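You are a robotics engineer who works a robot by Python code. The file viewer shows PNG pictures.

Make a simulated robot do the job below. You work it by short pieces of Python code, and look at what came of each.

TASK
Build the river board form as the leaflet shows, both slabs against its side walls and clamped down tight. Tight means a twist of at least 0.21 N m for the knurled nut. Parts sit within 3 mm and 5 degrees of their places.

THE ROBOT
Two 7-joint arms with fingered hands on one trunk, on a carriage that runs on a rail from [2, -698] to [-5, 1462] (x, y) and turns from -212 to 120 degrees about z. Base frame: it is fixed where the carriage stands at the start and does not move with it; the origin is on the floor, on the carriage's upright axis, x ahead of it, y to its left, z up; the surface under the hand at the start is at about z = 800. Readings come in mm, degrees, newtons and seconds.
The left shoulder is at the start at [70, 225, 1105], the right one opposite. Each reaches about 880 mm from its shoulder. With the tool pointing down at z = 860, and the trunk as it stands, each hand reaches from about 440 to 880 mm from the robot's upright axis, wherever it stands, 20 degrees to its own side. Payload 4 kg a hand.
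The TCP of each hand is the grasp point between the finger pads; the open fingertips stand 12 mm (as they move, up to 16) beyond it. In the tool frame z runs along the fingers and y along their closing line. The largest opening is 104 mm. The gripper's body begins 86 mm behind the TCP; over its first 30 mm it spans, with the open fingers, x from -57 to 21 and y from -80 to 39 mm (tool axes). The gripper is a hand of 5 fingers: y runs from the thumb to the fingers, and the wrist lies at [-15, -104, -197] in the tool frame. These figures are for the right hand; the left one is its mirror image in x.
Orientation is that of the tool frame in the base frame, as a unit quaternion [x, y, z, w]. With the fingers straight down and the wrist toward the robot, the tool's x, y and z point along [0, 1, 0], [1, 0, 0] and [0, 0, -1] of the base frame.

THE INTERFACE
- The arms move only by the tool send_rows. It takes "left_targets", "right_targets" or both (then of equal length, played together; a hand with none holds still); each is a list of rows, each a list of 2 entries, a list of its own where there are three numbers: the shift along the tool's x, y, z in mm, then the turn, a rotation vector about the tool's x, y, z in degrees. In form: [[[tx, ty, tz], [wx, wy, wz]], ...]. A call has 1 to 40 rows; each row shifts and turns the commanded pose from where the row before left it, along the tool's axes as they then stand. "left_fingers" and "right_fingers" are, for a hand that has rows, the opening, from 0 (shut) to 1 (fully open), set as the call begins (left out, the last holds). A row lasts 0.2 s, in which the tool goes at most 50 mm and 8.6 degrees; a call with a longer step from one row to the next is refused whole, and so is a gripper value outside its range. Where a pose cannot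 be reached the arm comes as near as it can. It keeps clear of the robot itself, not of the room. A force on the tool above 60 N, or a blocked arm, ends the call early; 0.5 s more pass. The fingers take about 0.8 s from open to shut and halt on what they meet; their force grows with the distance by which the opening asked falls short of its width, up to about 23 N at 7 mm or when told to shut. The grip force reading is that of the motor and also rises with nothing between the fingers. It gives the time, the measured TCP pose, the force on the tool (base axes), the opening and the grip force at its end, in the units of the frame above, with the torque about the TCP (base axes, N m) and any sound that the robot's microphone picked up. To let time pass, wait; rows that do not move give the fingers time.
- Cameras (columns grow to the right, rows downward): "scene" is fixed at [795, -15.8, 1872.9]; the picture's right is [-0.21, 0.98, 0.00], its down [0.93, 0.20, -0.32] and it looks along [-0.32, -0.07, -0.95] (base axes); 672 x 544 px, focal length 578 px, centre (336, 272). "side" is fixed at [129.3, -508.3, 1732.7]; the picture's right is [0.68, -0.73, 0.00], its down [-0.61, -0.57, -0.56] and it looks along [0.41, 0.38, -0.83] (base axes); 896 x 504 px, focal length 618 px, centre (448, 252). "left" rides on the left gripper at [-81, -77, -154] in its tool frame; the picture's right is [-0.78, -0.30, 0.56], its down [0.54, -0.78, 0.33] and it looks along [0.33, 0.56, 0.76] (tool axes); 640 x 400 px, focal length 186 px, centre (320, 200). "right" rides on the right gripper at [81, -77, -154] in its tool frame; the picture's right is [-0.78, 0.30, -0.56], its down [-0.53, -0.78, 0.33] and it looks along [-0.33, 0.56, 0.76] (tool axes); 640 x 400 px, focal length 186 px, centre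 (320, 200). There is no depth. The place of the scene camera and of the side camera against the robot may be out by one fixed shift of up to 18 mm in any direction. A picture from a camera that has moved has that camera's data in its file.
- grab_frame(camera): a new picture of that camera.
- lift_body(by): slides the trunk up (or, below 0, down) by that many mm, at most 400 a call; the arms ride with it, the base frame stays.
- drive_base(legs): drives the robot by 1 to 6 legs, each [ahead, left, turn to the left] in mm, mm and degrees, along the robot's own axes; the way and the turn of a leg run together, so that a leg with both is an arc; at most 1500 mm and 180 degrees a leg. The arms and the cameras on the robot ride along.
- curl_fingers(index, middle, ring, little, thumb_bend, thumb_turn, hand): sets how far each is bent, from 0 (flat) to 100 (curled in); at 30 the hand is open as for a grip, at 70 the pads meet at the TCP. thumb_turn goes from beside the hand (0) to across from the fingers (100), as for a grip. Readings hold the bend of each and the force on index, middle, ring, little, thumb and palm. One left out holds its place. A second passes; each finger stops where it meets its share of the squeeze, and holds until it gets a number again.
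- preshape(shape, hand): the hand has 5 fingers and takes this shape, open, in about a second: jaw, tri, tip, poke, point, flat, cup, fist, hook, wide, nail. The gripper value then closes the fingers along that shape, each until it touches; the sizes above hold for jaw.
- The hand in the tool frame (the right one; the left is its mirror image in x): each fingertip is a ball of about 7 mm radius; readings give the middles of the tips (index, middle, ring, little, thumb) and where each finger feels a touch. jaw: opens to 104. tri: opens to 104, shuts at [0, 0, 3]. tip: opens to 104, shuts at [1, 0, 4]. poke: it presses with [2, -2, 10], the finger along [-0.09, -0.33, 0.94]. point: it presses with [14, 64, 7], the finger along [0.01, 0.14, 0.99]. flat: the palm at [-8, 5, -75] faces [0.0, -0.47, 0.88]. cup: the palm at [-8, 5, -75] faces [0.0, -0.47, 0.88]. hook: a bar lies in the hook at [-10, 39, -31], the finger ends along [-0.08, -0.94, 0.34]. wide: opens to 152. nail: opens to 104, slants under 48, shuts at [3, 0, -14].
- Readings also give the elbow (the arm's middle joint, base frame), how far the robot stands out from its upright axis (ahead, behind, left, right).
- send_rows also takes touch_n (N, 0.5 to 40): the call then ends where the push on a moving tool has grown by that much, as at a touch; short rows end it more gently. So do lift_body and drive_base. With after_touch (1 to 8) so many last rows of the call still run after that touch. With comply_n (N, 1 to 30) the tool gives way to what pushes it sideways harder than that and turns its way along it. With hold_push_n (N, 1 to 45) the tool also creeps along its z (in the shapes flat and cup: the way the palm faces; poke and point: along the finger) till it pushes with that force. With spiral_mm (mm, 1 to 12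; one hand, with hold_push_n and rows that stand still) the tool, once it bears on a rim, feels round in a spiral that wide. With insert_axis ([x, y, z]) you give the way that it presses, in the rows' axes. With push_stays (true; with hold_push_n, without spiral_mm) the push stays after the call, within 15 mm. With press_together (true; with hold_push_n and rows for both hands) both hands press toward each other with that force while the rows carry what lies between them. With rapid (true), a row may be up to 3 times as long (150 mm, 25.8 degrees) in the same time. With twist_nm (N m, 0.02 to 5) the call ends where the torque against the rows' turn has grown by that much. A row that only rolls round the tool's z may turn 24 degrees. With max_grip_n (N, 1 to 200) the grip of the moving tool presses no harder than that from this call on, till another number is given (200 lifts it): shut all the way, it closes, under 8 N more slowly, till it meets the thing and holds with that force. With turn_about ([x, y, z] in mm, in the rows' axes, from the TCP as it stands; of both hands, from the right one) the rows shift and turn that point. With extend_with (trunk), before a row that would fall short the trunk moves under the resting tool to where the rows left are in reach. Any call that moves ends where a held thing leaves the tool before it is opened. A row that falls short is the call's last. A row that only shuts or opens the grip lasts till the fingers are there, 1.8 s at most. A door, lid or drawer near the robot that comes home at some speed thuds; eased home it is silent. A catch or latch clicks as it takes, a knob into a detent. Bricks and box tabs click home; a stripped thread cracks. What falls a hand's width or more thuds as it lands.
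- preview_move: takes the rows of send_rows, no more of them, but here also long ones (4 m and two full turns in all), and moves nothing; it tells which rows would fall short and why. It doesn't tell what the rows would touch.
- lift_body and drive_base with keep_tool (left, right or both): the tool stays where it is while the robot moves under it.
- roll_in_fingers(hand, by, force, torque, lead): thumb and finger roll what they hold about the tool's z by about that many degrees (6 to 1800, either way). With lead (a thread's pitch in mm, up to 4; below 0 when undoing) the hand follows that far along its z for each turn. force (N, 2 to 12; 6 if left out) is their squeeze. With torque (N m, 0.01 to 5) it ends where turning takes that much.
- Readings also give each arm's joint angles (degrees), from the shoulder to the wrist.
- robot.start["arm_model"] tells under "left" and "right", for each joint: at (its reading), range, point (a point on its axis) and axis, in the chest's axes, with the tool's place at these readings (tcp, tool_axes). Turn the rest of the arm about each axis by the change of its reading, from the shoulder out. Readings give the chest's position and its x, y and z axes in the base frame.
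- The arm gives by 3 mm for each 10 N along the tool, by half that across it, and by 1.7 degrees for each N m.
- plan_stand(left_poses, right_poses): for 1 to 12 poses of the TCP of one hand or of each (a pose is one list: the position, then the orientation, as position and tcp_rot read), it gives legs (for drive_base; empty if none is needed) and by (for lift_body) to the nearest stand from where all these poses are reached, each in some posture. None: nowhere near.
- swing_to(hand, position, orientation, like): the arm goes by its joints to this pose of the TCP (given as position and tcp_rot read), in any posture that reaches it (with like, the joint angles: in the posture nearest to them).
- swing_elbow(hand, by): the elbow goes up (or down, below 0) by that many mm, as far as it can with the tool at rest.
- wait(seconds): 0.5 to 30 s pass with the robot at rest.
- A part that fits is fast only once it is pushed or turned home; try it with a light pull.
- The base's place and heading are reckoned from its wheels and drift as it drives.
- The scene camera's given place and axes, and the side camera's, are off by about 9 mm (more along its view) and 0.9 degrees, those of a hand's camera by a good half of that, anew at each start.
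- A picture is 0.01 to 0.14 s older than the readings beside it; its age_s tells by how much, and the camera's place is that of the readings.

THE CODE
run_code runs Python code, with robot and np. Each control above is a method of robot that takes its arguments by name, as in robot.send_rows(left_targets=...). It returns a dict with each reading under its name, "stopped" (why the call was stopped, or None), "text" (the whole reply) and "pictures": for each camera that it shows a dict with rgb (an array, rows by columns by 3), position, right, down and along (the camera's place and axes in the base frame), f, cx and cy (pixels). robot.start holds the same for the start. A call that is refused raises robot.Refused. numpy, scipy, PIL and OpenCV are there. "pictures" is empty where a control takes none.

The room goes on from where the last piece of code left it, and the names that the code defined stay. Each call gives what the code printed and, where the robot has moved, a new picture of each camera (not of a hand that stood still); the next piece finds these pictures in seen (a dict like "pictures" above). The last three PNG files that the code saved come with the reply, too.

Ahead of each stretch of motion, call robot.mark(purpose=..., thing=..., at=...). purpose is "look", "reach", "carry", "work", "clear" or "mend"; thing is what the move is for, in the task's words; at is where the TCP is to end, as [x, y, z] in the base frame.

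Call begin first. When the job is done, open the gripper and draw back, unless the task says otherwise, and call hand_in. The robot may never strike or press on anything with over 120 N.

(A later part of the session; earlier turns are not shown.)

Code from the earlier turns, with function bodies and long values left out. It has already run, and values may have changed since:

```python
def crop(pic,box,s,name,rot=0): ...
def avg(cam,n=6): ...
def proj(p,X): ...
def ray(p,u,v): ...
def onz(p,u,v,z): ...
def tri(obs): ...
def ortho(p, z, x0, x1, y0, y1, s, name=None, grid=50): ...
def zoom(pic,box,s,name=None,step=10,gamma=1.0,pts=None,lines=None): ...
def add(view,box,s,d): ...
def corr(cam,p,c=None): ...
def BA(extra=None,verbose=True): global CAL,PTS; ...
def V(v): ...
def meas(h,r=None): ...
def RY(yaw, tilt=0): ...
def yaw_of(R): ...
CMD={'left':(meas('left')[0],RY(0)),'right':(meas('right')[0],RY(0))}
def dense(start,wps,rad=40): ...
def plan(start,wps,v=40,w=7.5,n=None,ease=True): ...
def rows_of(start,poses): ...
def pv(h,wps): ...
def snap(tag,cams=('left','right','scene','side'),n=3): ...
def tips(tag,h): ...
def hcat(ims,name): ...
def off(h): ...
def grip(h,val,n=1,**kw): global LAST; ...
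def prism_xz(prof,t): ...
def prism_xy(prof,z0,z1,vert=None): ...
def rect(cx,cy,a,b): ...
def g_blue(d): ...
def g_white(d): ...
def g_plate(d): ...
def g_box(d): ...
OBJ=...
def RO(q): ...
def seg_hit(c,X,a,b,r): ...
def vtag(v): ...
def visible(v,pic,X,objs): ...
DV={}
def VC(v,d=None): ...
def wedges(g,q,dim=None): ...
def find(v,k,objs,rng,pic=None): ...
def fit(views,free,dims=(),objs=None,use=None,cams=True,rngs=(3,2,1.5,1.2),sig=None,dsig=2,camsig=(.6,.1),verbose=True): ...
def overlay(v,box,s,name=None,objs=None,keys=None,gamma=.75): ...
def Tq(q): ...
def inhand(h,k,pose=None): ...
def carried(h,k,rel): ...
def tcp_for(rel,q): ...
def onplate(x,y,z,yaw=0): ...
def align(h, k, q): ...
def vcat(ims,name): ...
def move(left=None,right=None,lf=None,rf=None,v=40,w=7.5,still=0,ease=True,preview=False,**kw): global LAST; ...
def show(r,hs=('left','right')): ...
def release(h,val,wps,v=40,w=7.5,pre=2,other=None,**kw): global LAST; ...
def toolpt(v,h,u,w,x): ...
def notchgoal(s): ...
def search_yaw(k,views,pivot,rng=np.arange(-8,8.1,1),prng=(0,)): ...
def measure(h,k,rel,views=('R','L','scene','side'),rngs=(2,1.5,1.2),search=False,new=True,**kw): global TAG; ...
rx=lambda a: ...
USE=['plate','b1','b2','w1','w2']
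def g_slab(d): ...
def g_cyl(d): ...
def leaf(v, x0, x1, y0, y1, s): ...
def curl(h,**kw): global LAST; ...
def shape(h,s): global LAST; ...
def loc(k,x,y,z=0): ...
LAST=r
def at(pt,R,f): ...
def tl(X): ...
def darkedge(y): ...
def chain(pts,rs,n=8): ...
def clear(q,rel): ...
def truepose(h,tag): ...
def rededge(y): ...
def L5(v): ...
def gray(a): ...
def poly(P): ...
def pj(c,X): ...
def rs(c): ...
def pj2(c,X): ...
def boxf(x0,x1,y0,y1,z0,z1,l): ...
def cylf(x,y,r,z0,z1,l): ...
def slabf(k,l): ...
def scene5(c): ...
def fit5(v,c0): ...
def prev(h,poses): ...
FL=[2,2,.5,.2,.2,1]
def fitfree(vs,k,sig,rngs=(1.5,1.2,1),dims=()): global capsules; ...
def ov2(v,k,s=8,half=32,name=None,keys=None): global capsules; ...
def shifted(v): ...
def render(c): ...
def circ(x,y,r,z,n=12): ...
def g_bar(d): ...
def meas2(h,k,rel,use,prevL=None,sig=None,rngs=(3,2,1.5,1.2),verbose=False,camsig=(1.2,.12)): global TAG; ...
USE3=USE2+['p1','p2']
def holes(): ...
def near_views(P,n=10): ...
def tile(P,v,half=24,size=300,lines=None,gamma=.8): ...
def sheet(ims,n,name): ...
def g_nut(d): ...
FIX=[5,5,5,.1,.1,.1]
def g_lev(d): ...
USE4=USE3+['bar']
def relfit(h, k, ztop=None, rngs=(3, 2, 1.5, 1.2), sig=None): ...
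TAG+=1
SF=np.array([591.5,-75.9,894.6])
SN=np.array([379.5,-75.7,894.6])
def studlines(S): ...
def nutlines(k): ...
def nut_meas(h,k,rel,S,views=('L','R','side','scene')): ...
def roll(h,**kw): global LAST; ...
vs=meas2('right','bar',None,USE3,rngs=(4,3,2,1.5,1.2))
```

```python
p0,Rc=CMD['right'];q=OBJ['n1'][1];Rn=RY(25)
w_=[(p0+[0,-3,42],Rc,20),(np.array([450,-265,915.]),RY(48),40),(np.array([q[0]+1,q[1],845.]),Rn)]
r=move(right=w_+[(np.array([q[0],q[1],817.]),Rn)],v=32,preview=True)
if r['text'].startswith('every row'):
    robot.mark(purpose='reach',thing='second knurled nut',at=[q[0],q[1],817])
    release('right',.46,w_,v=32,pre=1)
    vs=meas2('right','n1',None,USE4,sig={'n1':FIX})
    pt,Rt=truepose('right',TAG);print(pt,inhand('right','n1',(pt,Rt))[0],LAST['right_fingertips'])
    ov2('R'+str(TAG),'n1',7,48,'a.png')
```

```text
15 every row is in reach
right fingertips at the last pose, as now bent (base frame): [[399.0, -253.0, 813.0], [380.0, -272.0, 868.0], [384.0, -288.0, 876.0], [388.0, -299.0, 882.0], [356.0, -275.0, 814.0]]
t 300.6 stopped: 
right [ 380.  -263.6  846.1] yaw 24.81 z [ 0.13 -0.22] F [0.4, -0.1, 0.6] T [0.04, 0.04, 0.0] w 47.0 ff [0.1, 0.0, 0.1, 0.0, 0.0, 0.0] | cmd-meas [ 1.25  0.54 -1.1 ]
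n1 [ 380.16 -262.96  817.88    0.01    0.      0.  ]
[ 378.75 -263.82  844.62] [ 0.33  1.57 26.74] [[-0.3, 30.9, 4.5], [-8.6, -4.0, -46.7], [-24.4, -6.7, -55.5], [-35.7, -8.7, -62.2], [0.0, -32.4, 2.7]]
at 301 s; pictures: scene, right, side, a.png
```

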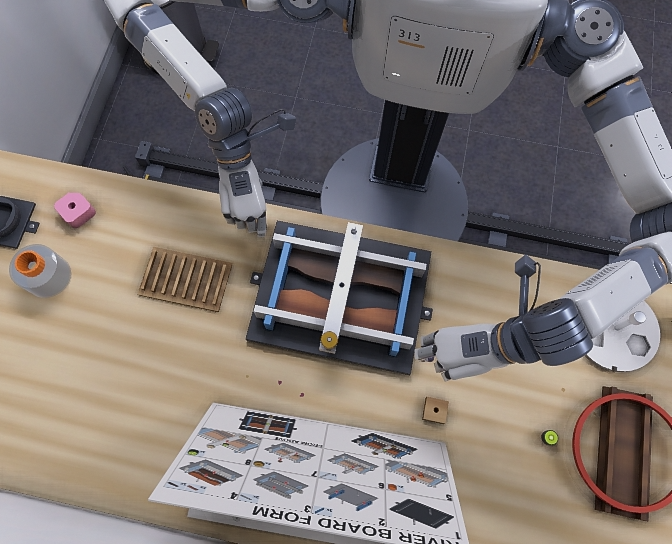

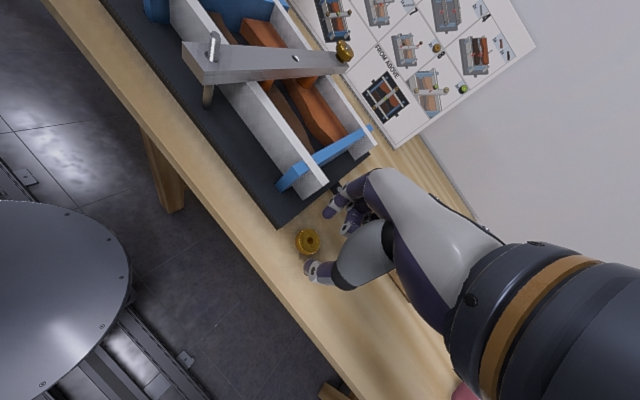

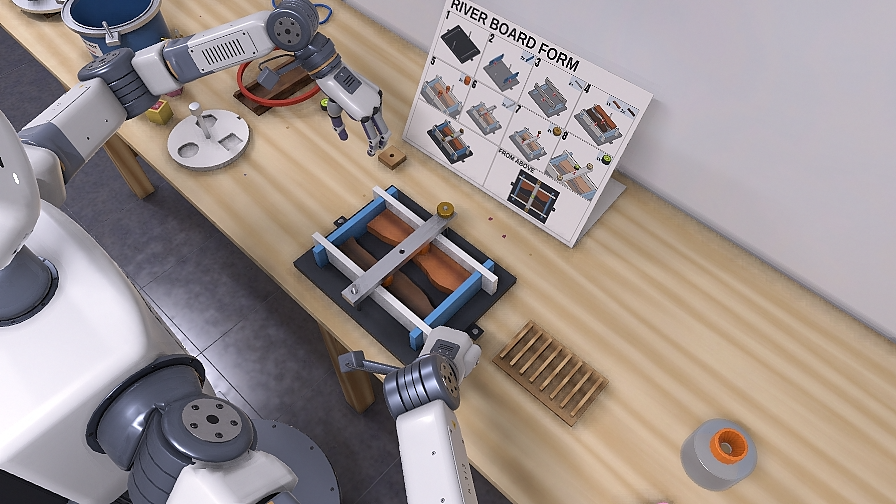

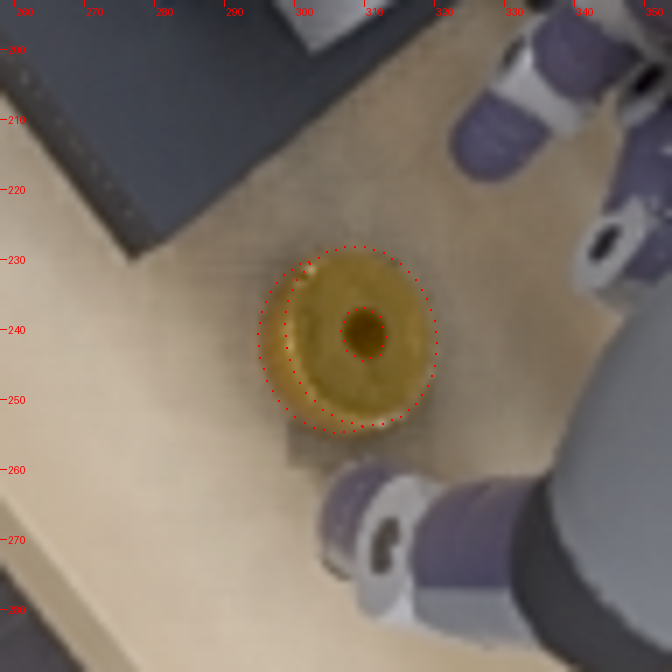

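```python
p0,Rc=CMD['right'];d=Rc.apply([-.5,2.8,26.8])
move(right=[(p0+d*[1,1,.4],Rc,4),(p0+d,Rc)],v=8)
TAG+=1;snap(TAG,('right',));OBJ['n1'][1][:]=[380.2,-263.0,818.0,0,0,0]
rel=relfit('right','n1');print(rel[0])
dd=rel[0]-[.8,-1.8,-1.2];print(dd)
if np.abs(dd).max()<4.5:
    p0,Rc=CMD['right']
    move(right=[(p0+Rc.apply(dd*.8),Rc)],rf=0,v=2,ease=False,still=5,max_grip_n=8)
    print(LAST['right_fingertips'],LAST['right_touch'])
    TAG+=1;snap(TAG,('right',));rel=relfit('right','n1');print(rel[0])
ov2('R'+str(TAG),'n1',7,48,'a.png')
```

```text
t 302.2 stopped: 
right [ 383.1 -261.9  817.9] yaw 24.81 z [ 0.13 -0.22] F [-0.6, 1.0, 0.3] T [-0.02, 0.02, 0.04] w 47.0 ff [0.0, 0.0, 0.1, 0.0, 0.0, 0.0] | cmd-meas [ 0.9  -0.43  0.3 ]
n1 [ 382.26 -264.69  817.93    0.      0.      0.  ] +- [0.54 0.35 0.68 0.1  0.1  0.1 ]
{'R81/n1': (40, 0.51)}
[-2.19 -1.93 -0.02]
[-2.99 -0.13  1.18]
t 304.1 stopped: 
right [ 385.5 -264.1  816.7] yaw 24.81 z [ 0.13 -0.22] F [0.1, 0.1, 0.0] T [0.02, 0.0, 0.0] w 26.0 ff [7.4, 0.0, 0.1, 0.0, 7.3, 0.1] | cmd-meas [-0.59 -0.44  0.56]
[[0.1, 17.5, 2.9], [-8.3, -3.3, -54.2], [-24.2, -7.9, -60.7], [-36.8, -6.8, -67.0], [0.5, -22.3, 2.6]] [[0.5, 12.6, 3.0], None, None, None, [-0.9, -16.3, 3.4]]
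n1 [ 382.77 -266.51  817.96    0.      0.      0.  ] +- [0.56 0.37 0.69 0.1  0.1  0.1 ]
{'R82/n1': (37, 0.41)}
[-1.05 -3.49 -1.25]
at 304 s; pictures: scene, right, side, a.png
```

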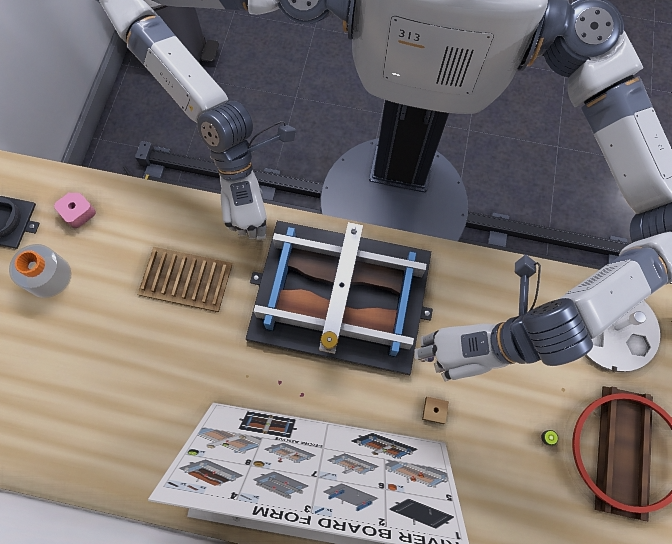

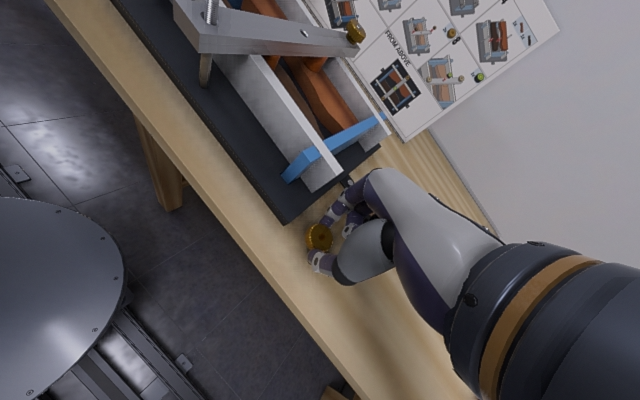

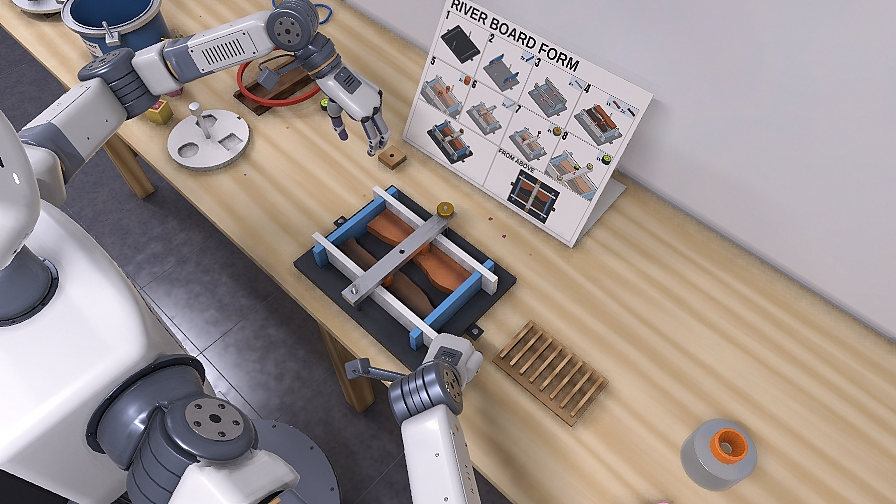

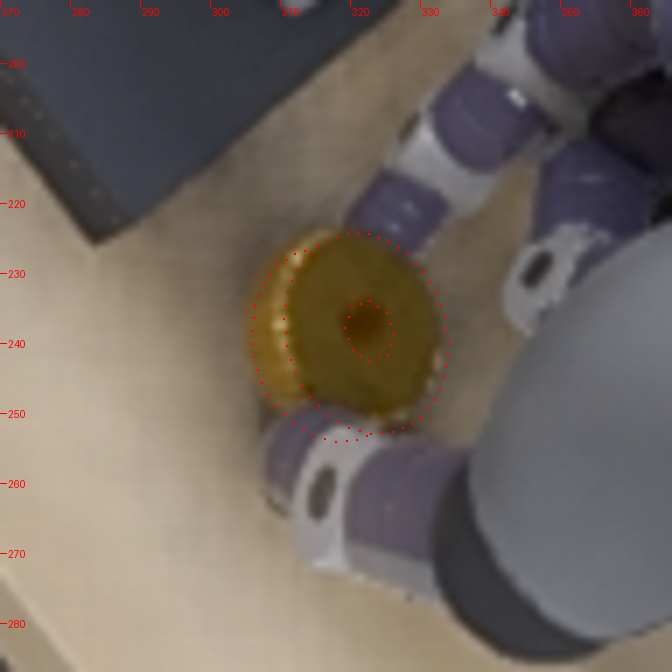

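```python
rel=(np.array([-.3,-2.6,-1.0]),rel[1])
p0,Rc=CMD['right'];Rs=RY(85)
t=np.r_[SN[:2],920]-Rs.apply(rel[0])+[1,0,0.5]
w_=[(p0+[1,-3,32],RY(28),15),(np.array([402,-262,900.]),RY(60),25),(np.array([390,-180,936.]),Rs,30),(t+[1,-12,15],Rs,12),(t,Rs)]
r=move(right=w_+[(t-[0,0,32],Rs)],preview=True,v=28)
if r['text'].startswith('every row'):
    robot.mark(purpose='carry',thing='second knurled nut',at=[t[0],t[1],896])
    move(right=w_,v=28)
    print(LAST['right_touch'])
    e=nut_meas('right','n1',rel,SN)
```

```text
16 every row is in reach
right fingertips at the last pose, as now bent (base frame): [[381.0, -56.0, 884.0], [387.0, -78.0, 941.0], [403.0, -82.0, 948.0], [414.0, -83.0, 954.0], [377.0, -95.0, 884.0]]
t 307.5 stopped: 
right [380.3 -73.6 920. ] yaw 85.07 z [ 0.11 -0.  ] F [0.6, 0.2, -1.2] T [0.02, -0.01, 0.0] w 24.8 ff [6.4, 0.0, 0.0, 0.1, 6.3, 0.0] | cmd-meas [ 0.13  0.52 -0.5 ]
[[0.3, 12.4, 3.6], None, None, None, [0.3, -14.8, 2.4]]
n1 [378.77 -72.11 920.37   0.04  -0.15  60.26]
n1 [378.68 -71.85 920.27  -0.09  -0.07  60.26] +- [0.2  0.27 0.25 1.3  1.29 0.1 ]
{'L83/n1': (30, 0.45), 'R83/n1': (41, 0.36), 'scene83/n1': (12, 0.61), 'side83/n1': (25, 0.5)}
top [-0.82  3.85 25.67] bottom [-0.79  3.86  8.27]
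at 308 s; pictures: scene, right, side, a.png
```

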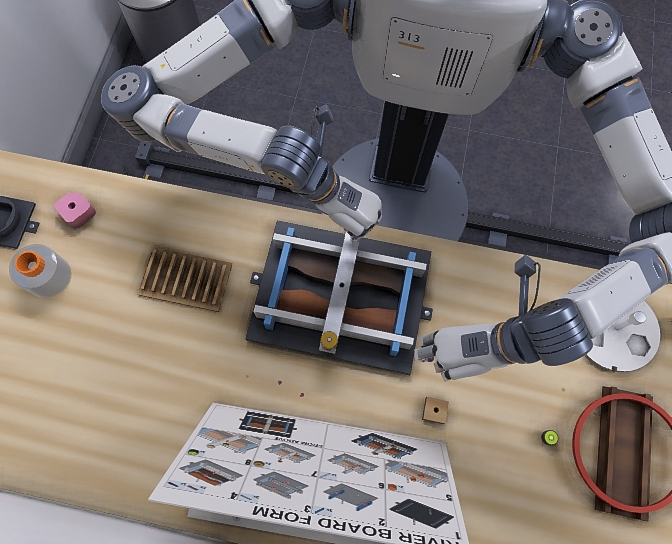

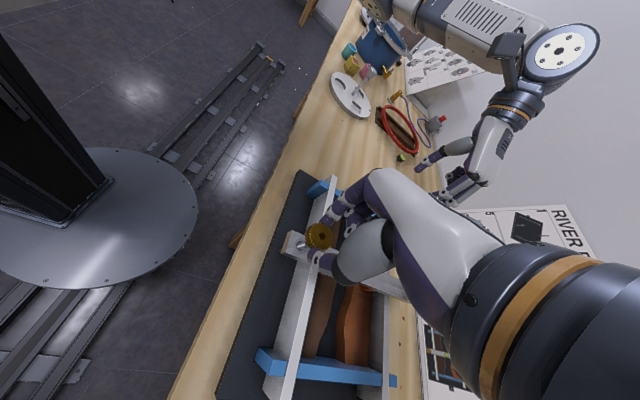

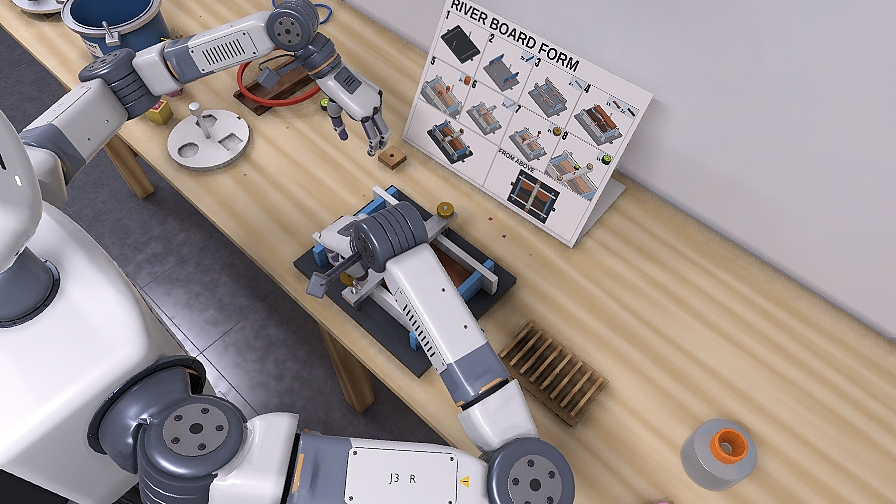

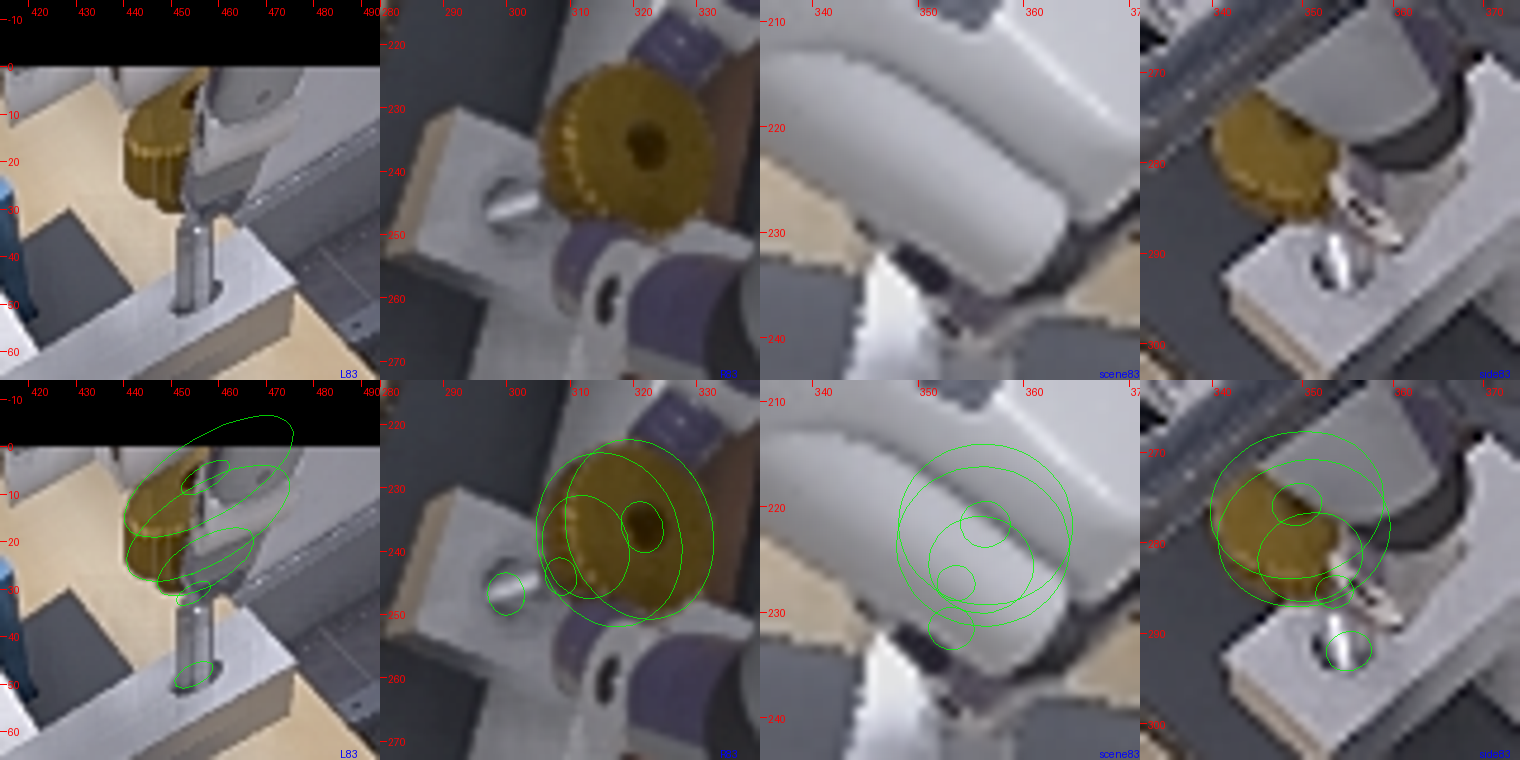

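```python
rel=inhand('right','n1');p0,Rc=CMD['right']
move(right=[(p0+[.7,-3.6,-5.5],Rc)],v=3,ease=False)
e=nut_meas('right','n1',rel,SN,('L','R','side'))
```

```text
t 308.5 stopped: 
right [380.  -77.  913.6] yaw 84.96 z [0.12 0.11] F [0.6, 0.2, -1.2] T [-0.01, -0.01, 0.0] w 24.8 ff [6.4, 0.0, 0.0, 0.1, 6.4, 0.1] | cmd-meas [1.13 0.32 0.4 ]
n1 [378.88 -75.11 914.83  -0.09  -0.48  60.14]
n1 [378.76 -74.99 914.7   -0.2   -0.58  60.14] +- [0.2  0.25 0.26 1.29 1.35 0.1 ]
{'L84/n1': (27, 0.47), 'R84/n1': (41, 0.3), 'side84/n1': (25, 0.25)}
top [-0.74  0.71 20.1 ] bottom [-0.6   0.83  2.7 ]
at 309 s; pictures: scene, right, side, a.png
```

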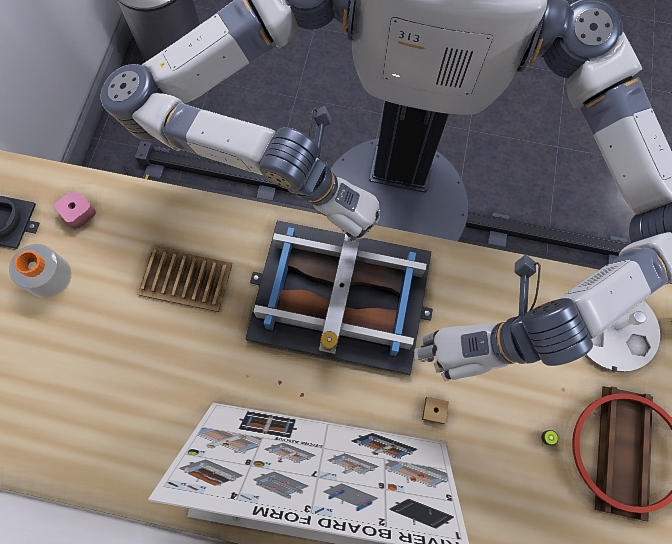

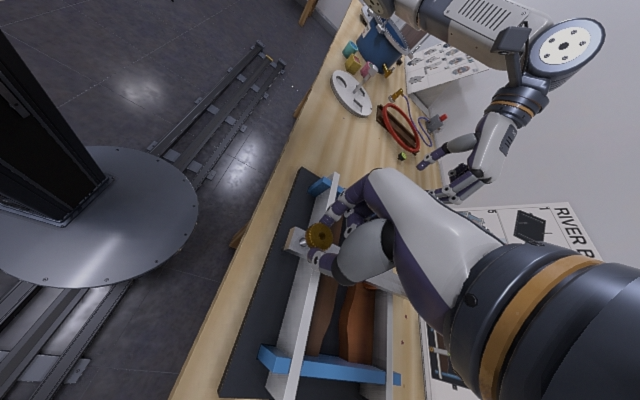

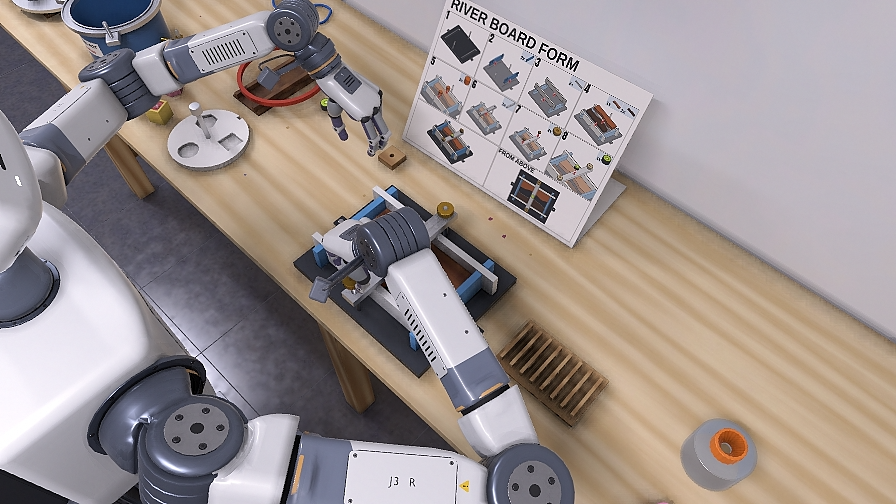

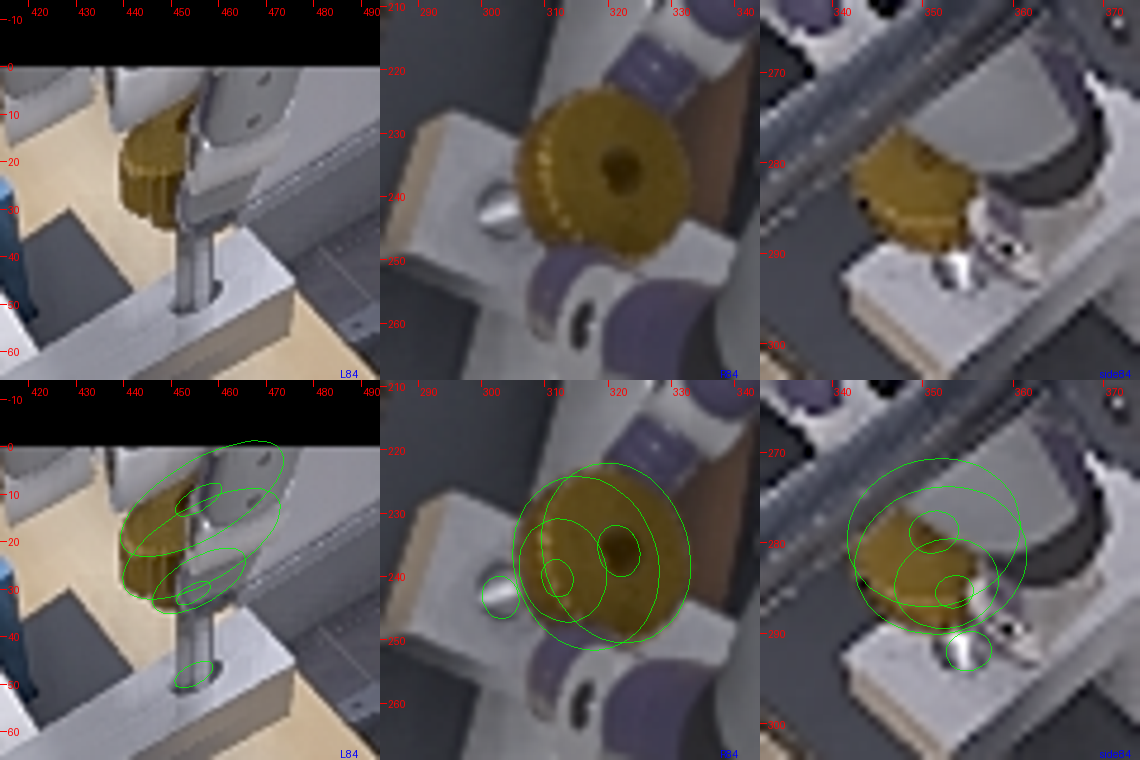

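```python
rel=inhand('right','n1');p0,Rc=CMD['right']
move(right=[(p0+[.5,-.6,-1.2],Rc,.3),(p0+[.5,-.6,-24],Rc)],v=2,touch_n=2.5,ease=False)
print(LAST['right_fingertips'],LAST['right_touch'])
e=nut_meas('right','n1',rel,SN,('L','R','side'))
```

```text
t 311.5 stopped: stopped in row 12 (right hand): the force on the tool changed by as much as was asked; the
right [379.7 -77.5 894.9] yaw 84.96 z [0.23 0.1 ] F [0.6, 1.8, 0.9] T [0.02, -0.03, -0.01] w 25.2 ff [7.1, 0.0, 0.0, 0.0, 6.8, 0.0] | cmd-meas [1.93 0.22 0.  ]
[[0.0, 18.2, 4.1], [-8.6, -2.6, -57.4], [-24.5, -4.3, -65.1], [-37.3, -5.2, -71.3], [-0.5, -21.1, 3.6]] [[1.7, 12.9, 4.2], None, None, None, [0.1, -15.3, 3.7]]
n1 [379.37 -74.82 895.99   0.26  -0.27  60.15]
n1 [379.16 -74.87 896.51   1.11   0.84  60.15] +- [0.22 0.26 0.3  1.49 1.41 0.1 ]
{'L85/n1': (31, 0.46), 'R85/n1': (40, 0.29), 'side85/n1': (27, 0.38)}
top [-0.34  0.83  1.91] bottom [ -0.76   0.78 -15.49]
at 311 s; pictures: scene, right, side, a.png
```

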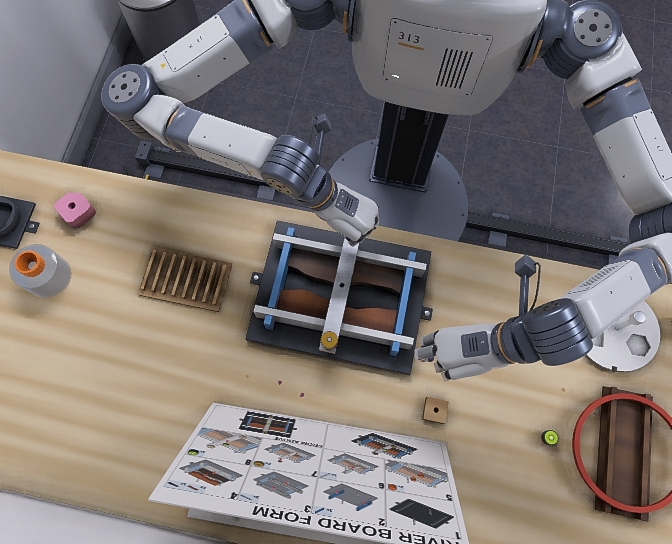

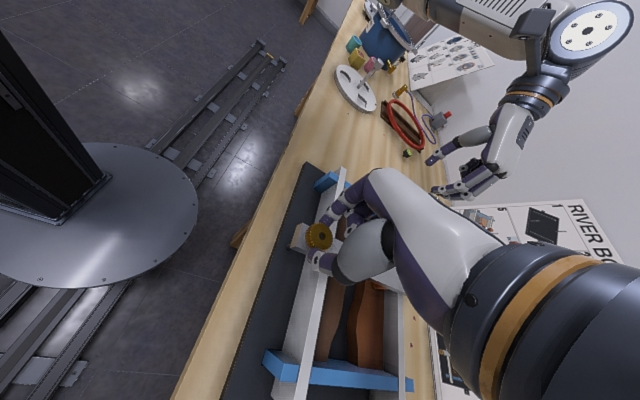

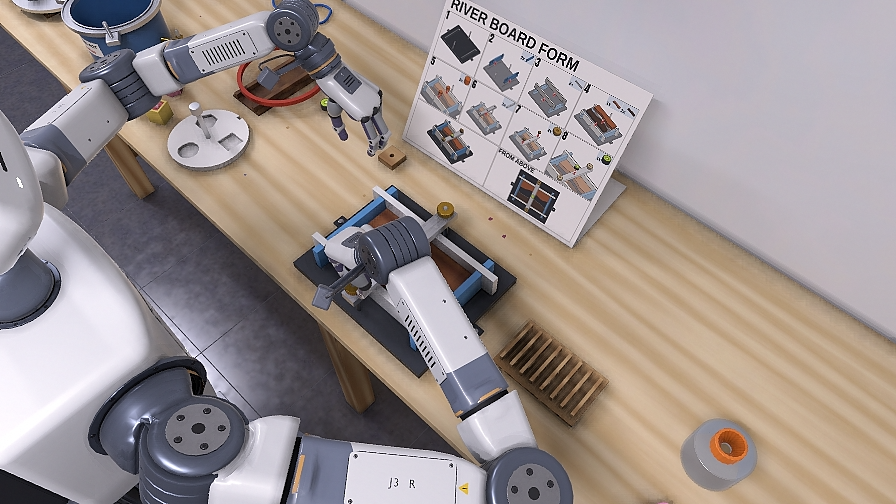

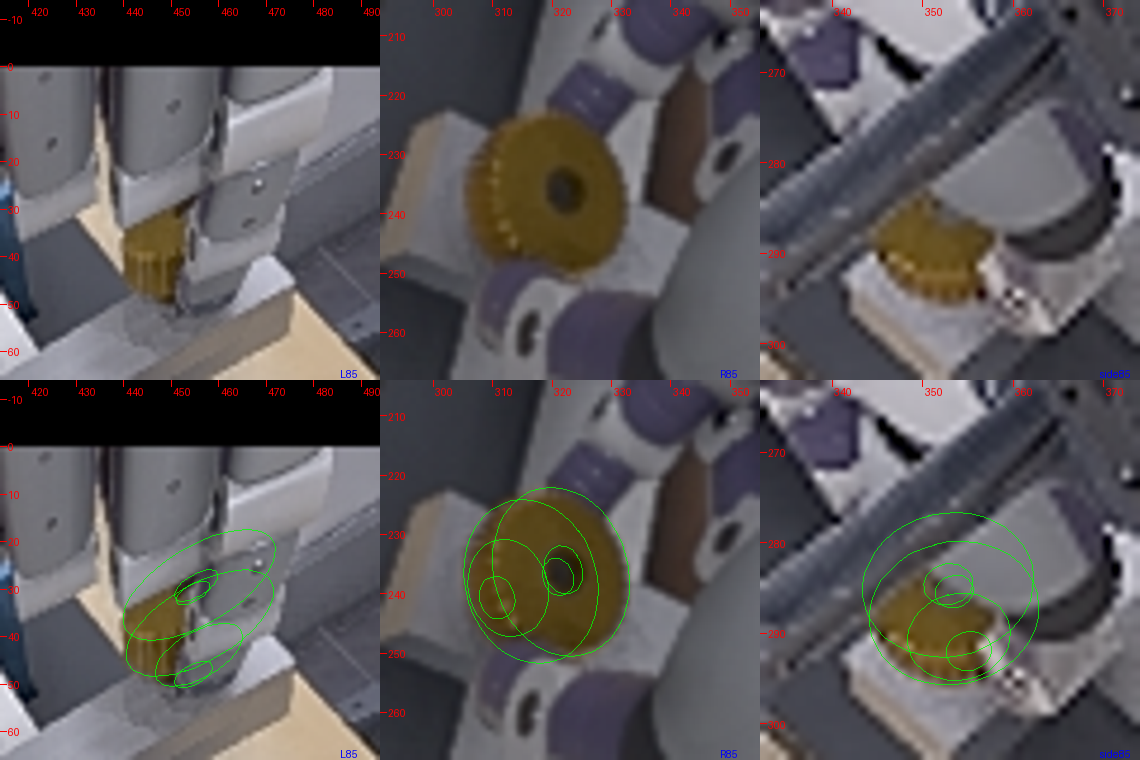

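```python
robot.mark(purpose='work',thing='second knurled nut',at=[379.7,-77.5,889.5])
r=roll('right',by=1100,lead=2,torque=.1)
OBJ['n1'][1][:]=[379.4,-75.5,891,0,0,0]
e=nut_meas('right','n1',None,SN,('L','R','side'))
fit([c+str(TAG) for c in('L','R','side','scene')],['bar'],use=USE4,verbose=False);print(OBJ['bar'][1])
```

```text
t 363.0 stopped: 
right [380.8 -76.3 889.6] yaw 84.96 z [0.12 0.11] F [0.2, -0.3, -0.5] T [0.02, 0.0, -0.02] w 31.3 ff [0.0, 0.1, 0.1, 0.0, 0.0, 0.0] | cmd-meas [1.93 0.22 0.  ]
  > fingers rolled: 1101.0
  > strokes: 26
[[6.8, 21.2, 3.9], [-7.7, -2.8, -50.7], [-25.5, -5.9, -58.9], [-36.6, -7.3, -65.1], [-7.1, -22.9, 3.4]] None
n1 [379.44 -74.99 890.58   0.32   0.17   0.  ]
n1 [379.29 -74.78 890.87   0.26   0.81   0.  ] +- [0.22 0.29 0.26 1.35 1.33 0.1 ]
{'L86/n1': (35, 0.42), 'R86/n1': (41, 0.39), 'side86/n1': (30, 0.58)}
top [-0.21  0.92 -3.73] bottom [ -0.45   1.   -21.13]
[485.39 -75.46 874.22  -0.63  -0.06  -0.42]
at 363 s; pictures: scene, right, side, a.png
```

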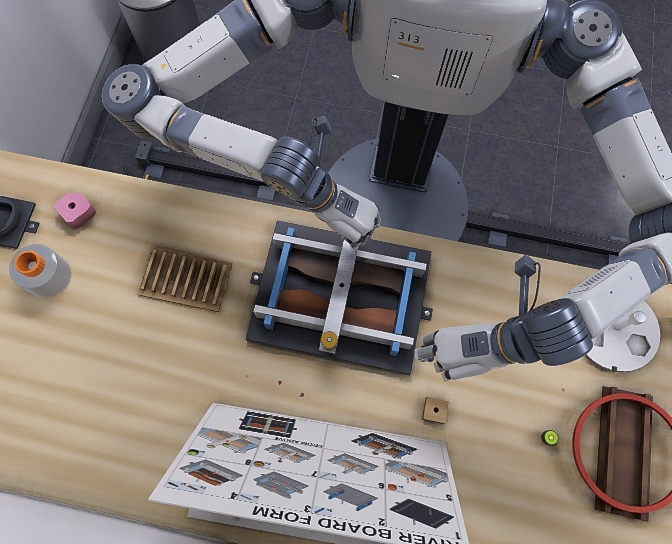

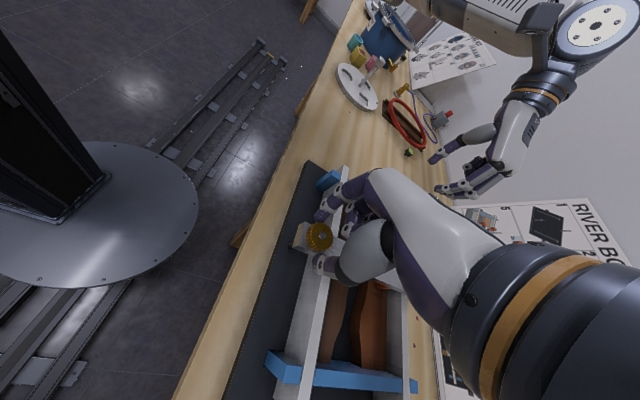

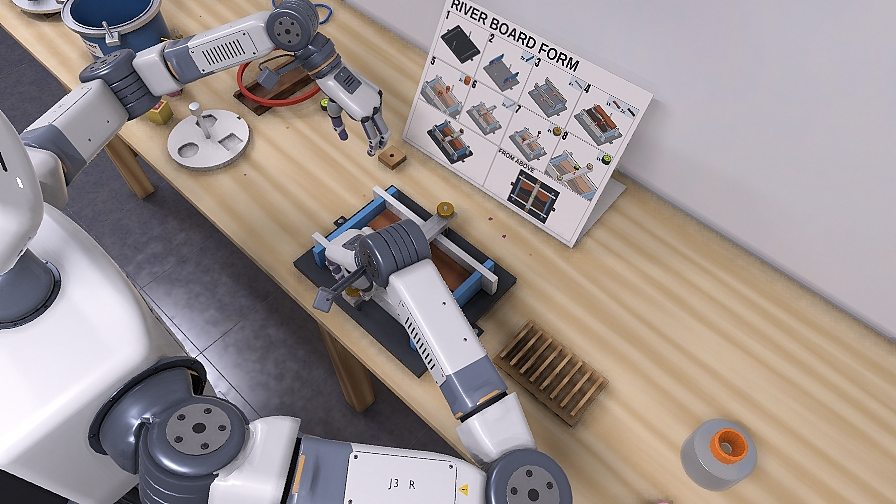

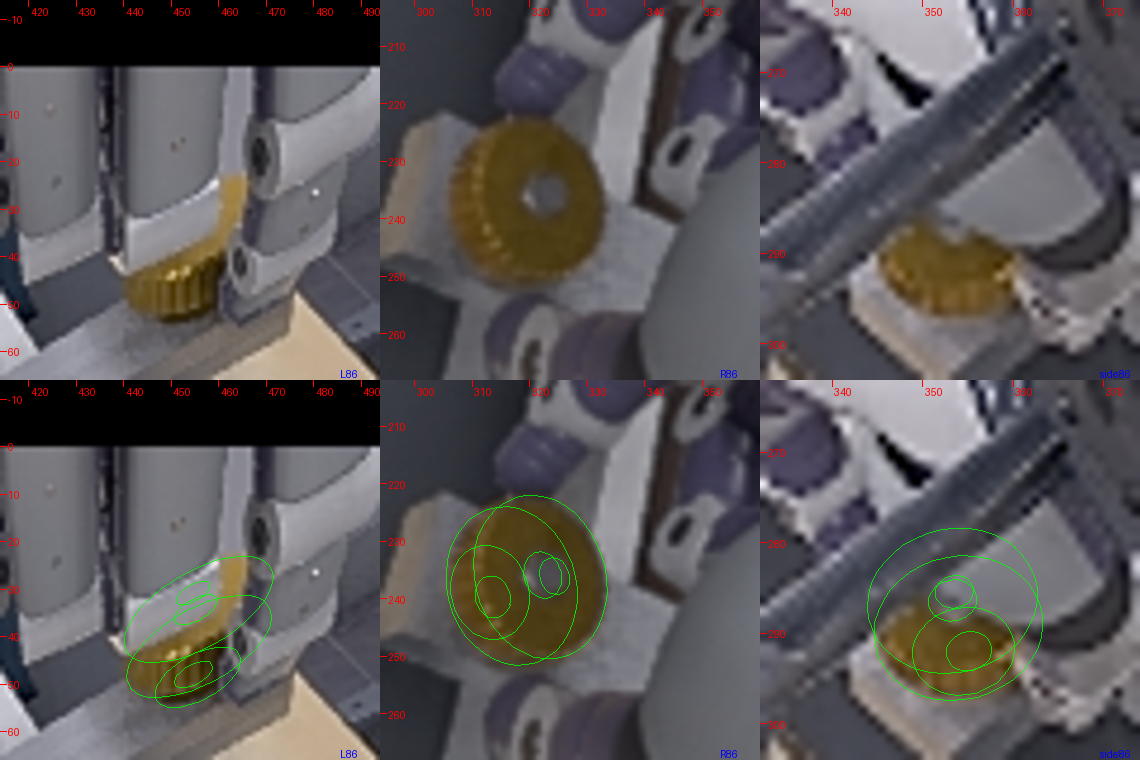

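```python
r=roll('right',by=360,lead=2,torque=.3,force=8)
print(r['text'])
e=nut_meas('right','n1',None,SN,('L','R','side'))
fit([c+str(TAG) for c in('L','R','side','scene')],['bar'],use=USE4,verbose=False);print(OBJ['bar'][1])
```

```text
t 409.5 stopped: 
right [386.7 -77.  887.6] yaw -147.23 z [-0.37 -0.45] F [-0.2, -0.3, -0.6] T [0.01, -0.03, 0.0] w 54.2 ff [0.1, 0.0, 0.0, 0.0, 0.0, 0.1] | cmd-meas [1.93 0.22 0.  ]
  > fingers rolled: 360.0
  > strokes: 7
[[-0.2, 33.1, 3.4], [-8.3, -3.9, -47.1], [-25.7, -6.8, -55.3], [-35.7, -7.5, -62.5], [0.1, -34.6, 3.1]] None
time_s: 409.5
left_position: [577.1, 121.4, 925.8]
left_tcp_rot: [0.992, 0.128, 0.0, -0.001]
left_force: [0.4, 0.4, -1.0]
left_mean force: [-0.07, 0.11, -0.13]
left_wrist_torque: [-0.02, -0.01, -0.02]
left_width: 48.0
left_finger_force: 0.0
left_shape: tri
left_bend: [52.0, 52.0, 95.0, 96.0, 52.0, 100.0]
left_finger forces: [0.0, 0.0, 0.1, 0.0, 0.1, 0.0]
left_fingertips: [[-8.8, 30.7, 3.9], [8.7, 31.4, 4.0], [25.7, -7.3, -56.1], [36.0, -7.8, -61.3], [0.9, -31.7, 2.4]]
left_joint angles: [70.8, 38.8, -57.8, 90.2, 92.7, -77.1, -29.7]
left_elbow: [333.2, 426.0, 1022.2]
right_position: [386.7, -77.0, 887.6]
right_tcp_rot: [0.878, -0.479, -0.001, 0.005]
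right_force: [-0.2, -0.3, -0.6]
right_mean force: [0.4, -1.47, 0.1]
right_wrist_torque: [0.01, -0.03, 0.0]
right_width: 54.2
right_finger_force: 0.1
right_shape: tip
right_bend: [49.0, 93.0, 95.0, 96.0, 49.0, 100.0]
right_finger forces: [0.1, 0.0, 0.0, 0.0, 0.0, 0.1]
right_fingertips: [[-0.2, 33.1, 3.4], [-8.3, -3.9, -47.1], [-25.7, -6.8, -55.3], [-35.7, -7.5, -62.5], [0.1, -34.6, 3.1]]
right_joint angles: [90.3, 19.3, -93.5, 100.0, 118.6, -111.2, -127.3]
right_elbow: [395.7, -314.8, 1103.6]
trunk travel left (down, up): [-598.0, 342.0]
robot x, y, heading: [-2.1, -0.1, 0.1]
stands out: [642.0, 228.0, 1682.0, 919.0]
chest position: [-0.4, -0.0, 1102.9]
chest axes: [[1.0, 0.0, 0.0], [0.0, 1.0, 0.0], [0.0, 0.0, 1.0]]
fingers rolled: 360.0
strokes: 7
n1 [379.25 -75.46 890.63  -0.34   0.73   0.  ]
n1 [379.25 -75.38 890.67  -0.42   0.64   0.  ] +- [0.18 0.2  0.21 0.92 1.   0.1 ]
{'L87/n1': (42, 0.14), 'R87/n1': (42, 0.18), 'side87/n1': (32, 0.32)}
top [-0.25  0.32 -3.93] bottom [ -0.45   0.19 -21.32]
[485.26 -75.71 874.05  -0.04  -0.16  -0.31]
at 410 s; pictures: scene, right, side, a.png
```

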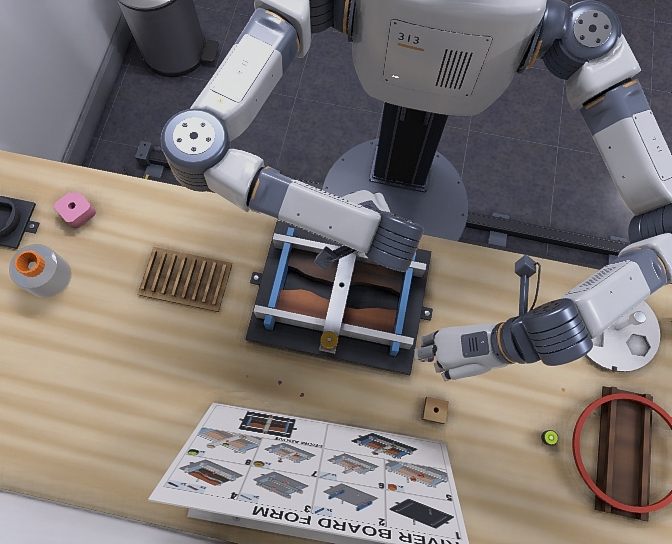

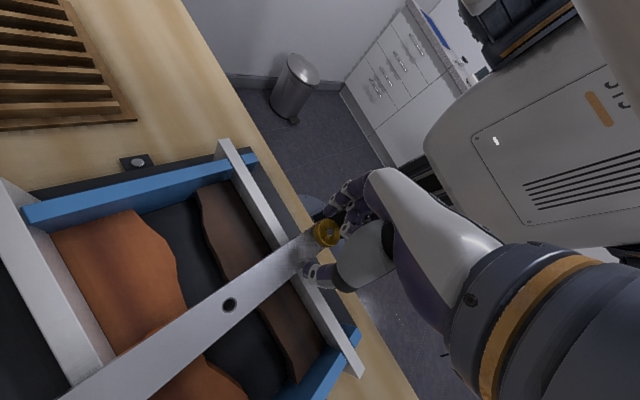

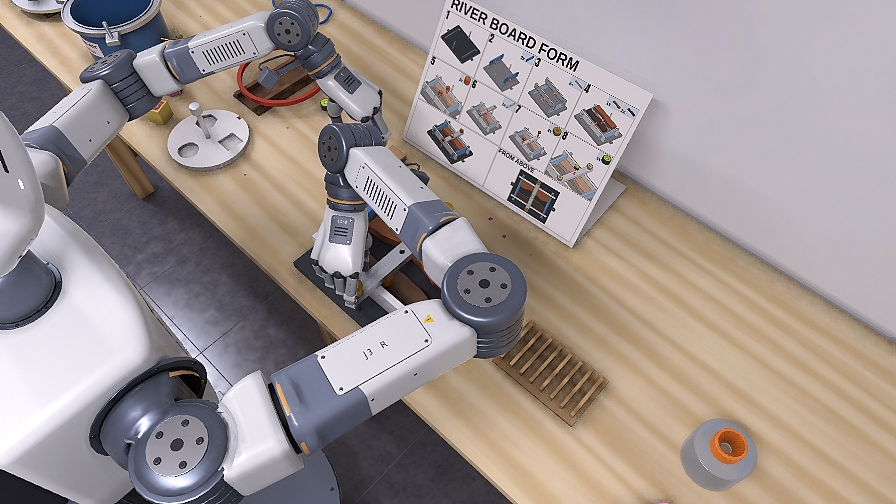

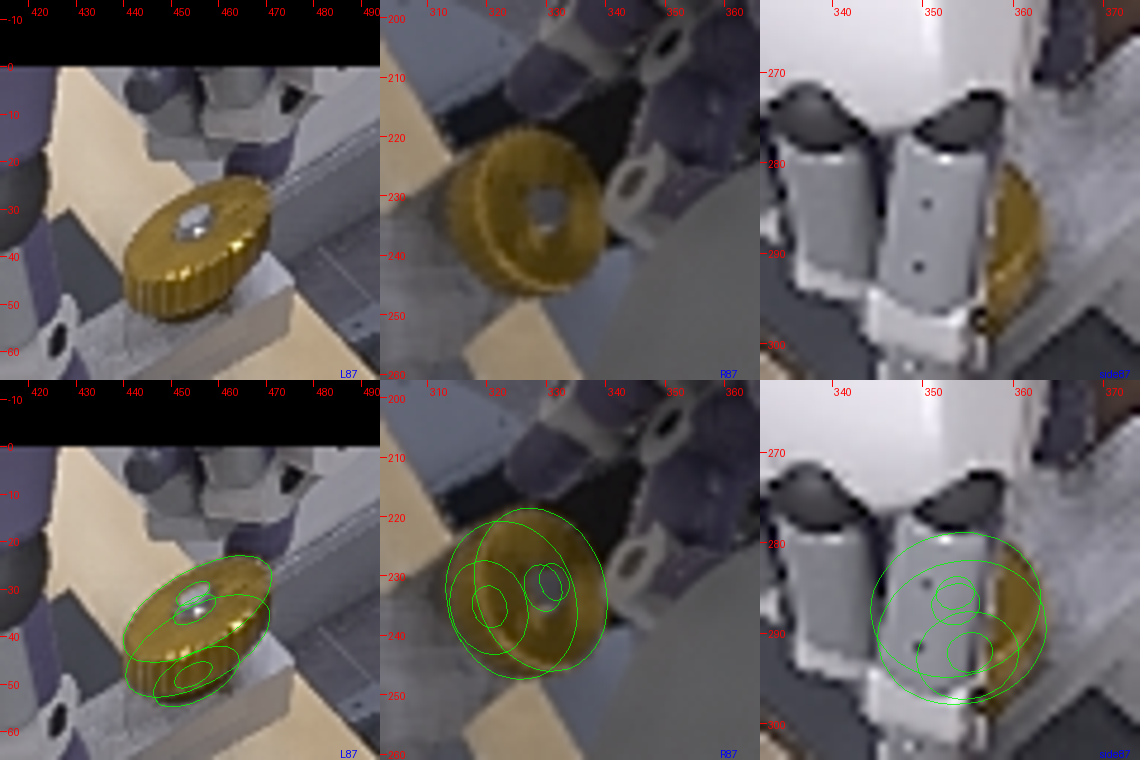

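```python
pt,Rt=truepose('right',TAG);rel=inhand('right','n1',(pt,Rt));print(pt,yaw_of(Rt),rel[0],DV['R'+str(TAG)])
pm,Rm=meas('right');CMD['right']=(pm.copy(),Rm)
r=robot.preview_move(right_targets=[[[0,0,0],[0,0,0]]]);print(r['text'])
for a in(30,60,90,120):
    r=robot.preview_move(right_targets=[[[0,0,0],[0,0,a]]]);print(a,r['text'][:300])
vs=[c+str(TAG) for c in('L','R','side','scene')]
fit(vs,['b1','b2','w1','w2','red','dark','p1','p2','bar'],use=USE4,rngs=(2,1.5,1.2),sig={'red':FL,'dark':FL,'p1':FIX,'p2':FIX,**{k:[2,2,1,2,.5,.5] for k in USE}},verbose=False)
for k in USE4: print(k,OBJ[k][1])
overlay('L'+str(TAG),(280,10,560,240),4.5,'a.png',keys=['bar','w1','w2','p1','p2','n1','n2'])
```

```text
[385.45 -75.45 886.82] -147.21525542670742 [-3.41  5.22 -3.8 ] [1.2  1.5  1.3  0.11 0.   0.06]
every row is in reach
right fingertips at the last pose, as now bent (base frame): [[359.0, -95.0, 885.0], [387.0, -68.0, 935.0], [381.0, -52.0, 943.0], [376.0, -42.0, 950.0], [417.0, -58.0, 885.0]]
30 every row is in reach
right fingertips at the last pose, as now bent (base frame): [[354.0, -79.0, 884.0], [392.0, -68.0, 935.0], [394.0, -51.0, 943.0], [395.0, -40.0, 950.0], [423.0, -75.0, 885.0]]
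60 every row is in reach
right fingertips at the last pose, as now bent (base frame): [[358.0, -61.0, 884.0], [395.0, -71.0, 935.0], [406.0, -57.0, 943.0], [412.0, -48.0, 950.0], [419.0, -93.0, 885.0]]
90 every row is in reach
right fingertips at the last pose, as now bent (base frame): [[370.0, -48.0, 884.0], [397.0, -75.0, 935.0], [413.0, -69.0, 943.0], [423.0, -64.0, 950.0], [407.0, -106.0, 885.0]]
120 every row is in reach
right fingertips at the last pose, as now bent (base frame): [[386.0, -43.0, 884.0], [396.0, -80.0, 935.0], [414.0, -82.0, 943.0], [425.0, -83.0, 950.0], [390.0, -112.0, 886.0]]
plate [485.48 -75.65 814.88  -0.04  -0.01  -0.1 ]
b1 [485.78  40.63 860.06   0.09  -0.12  -0.05]
b2 [ 485.95 -191.84  860.56   -0.94   -0.18   -0.01]
w1 [557.22 -75.89 860.33   0.13  -0.12 -90.1 ]
w2 [414.43 -75.71 859.91   0.39  -0.03 -90.06]
red [551.29 -76.85 835.4   -0.19   0.08  89.84]
dark [420.6  -76.2  834.95   0.04  -0.06 -90.04]
p1 [530.81 -75.63 860.58   0.01  -0.     0.  ]
p2 [441.54 -75.15 860.03   0.    -0.    -0.  ]
bar [485.28 -75.88 874.11  -0.03  -0.17  -0.31]
at 410 s; pictures: scene, side, a.png
```

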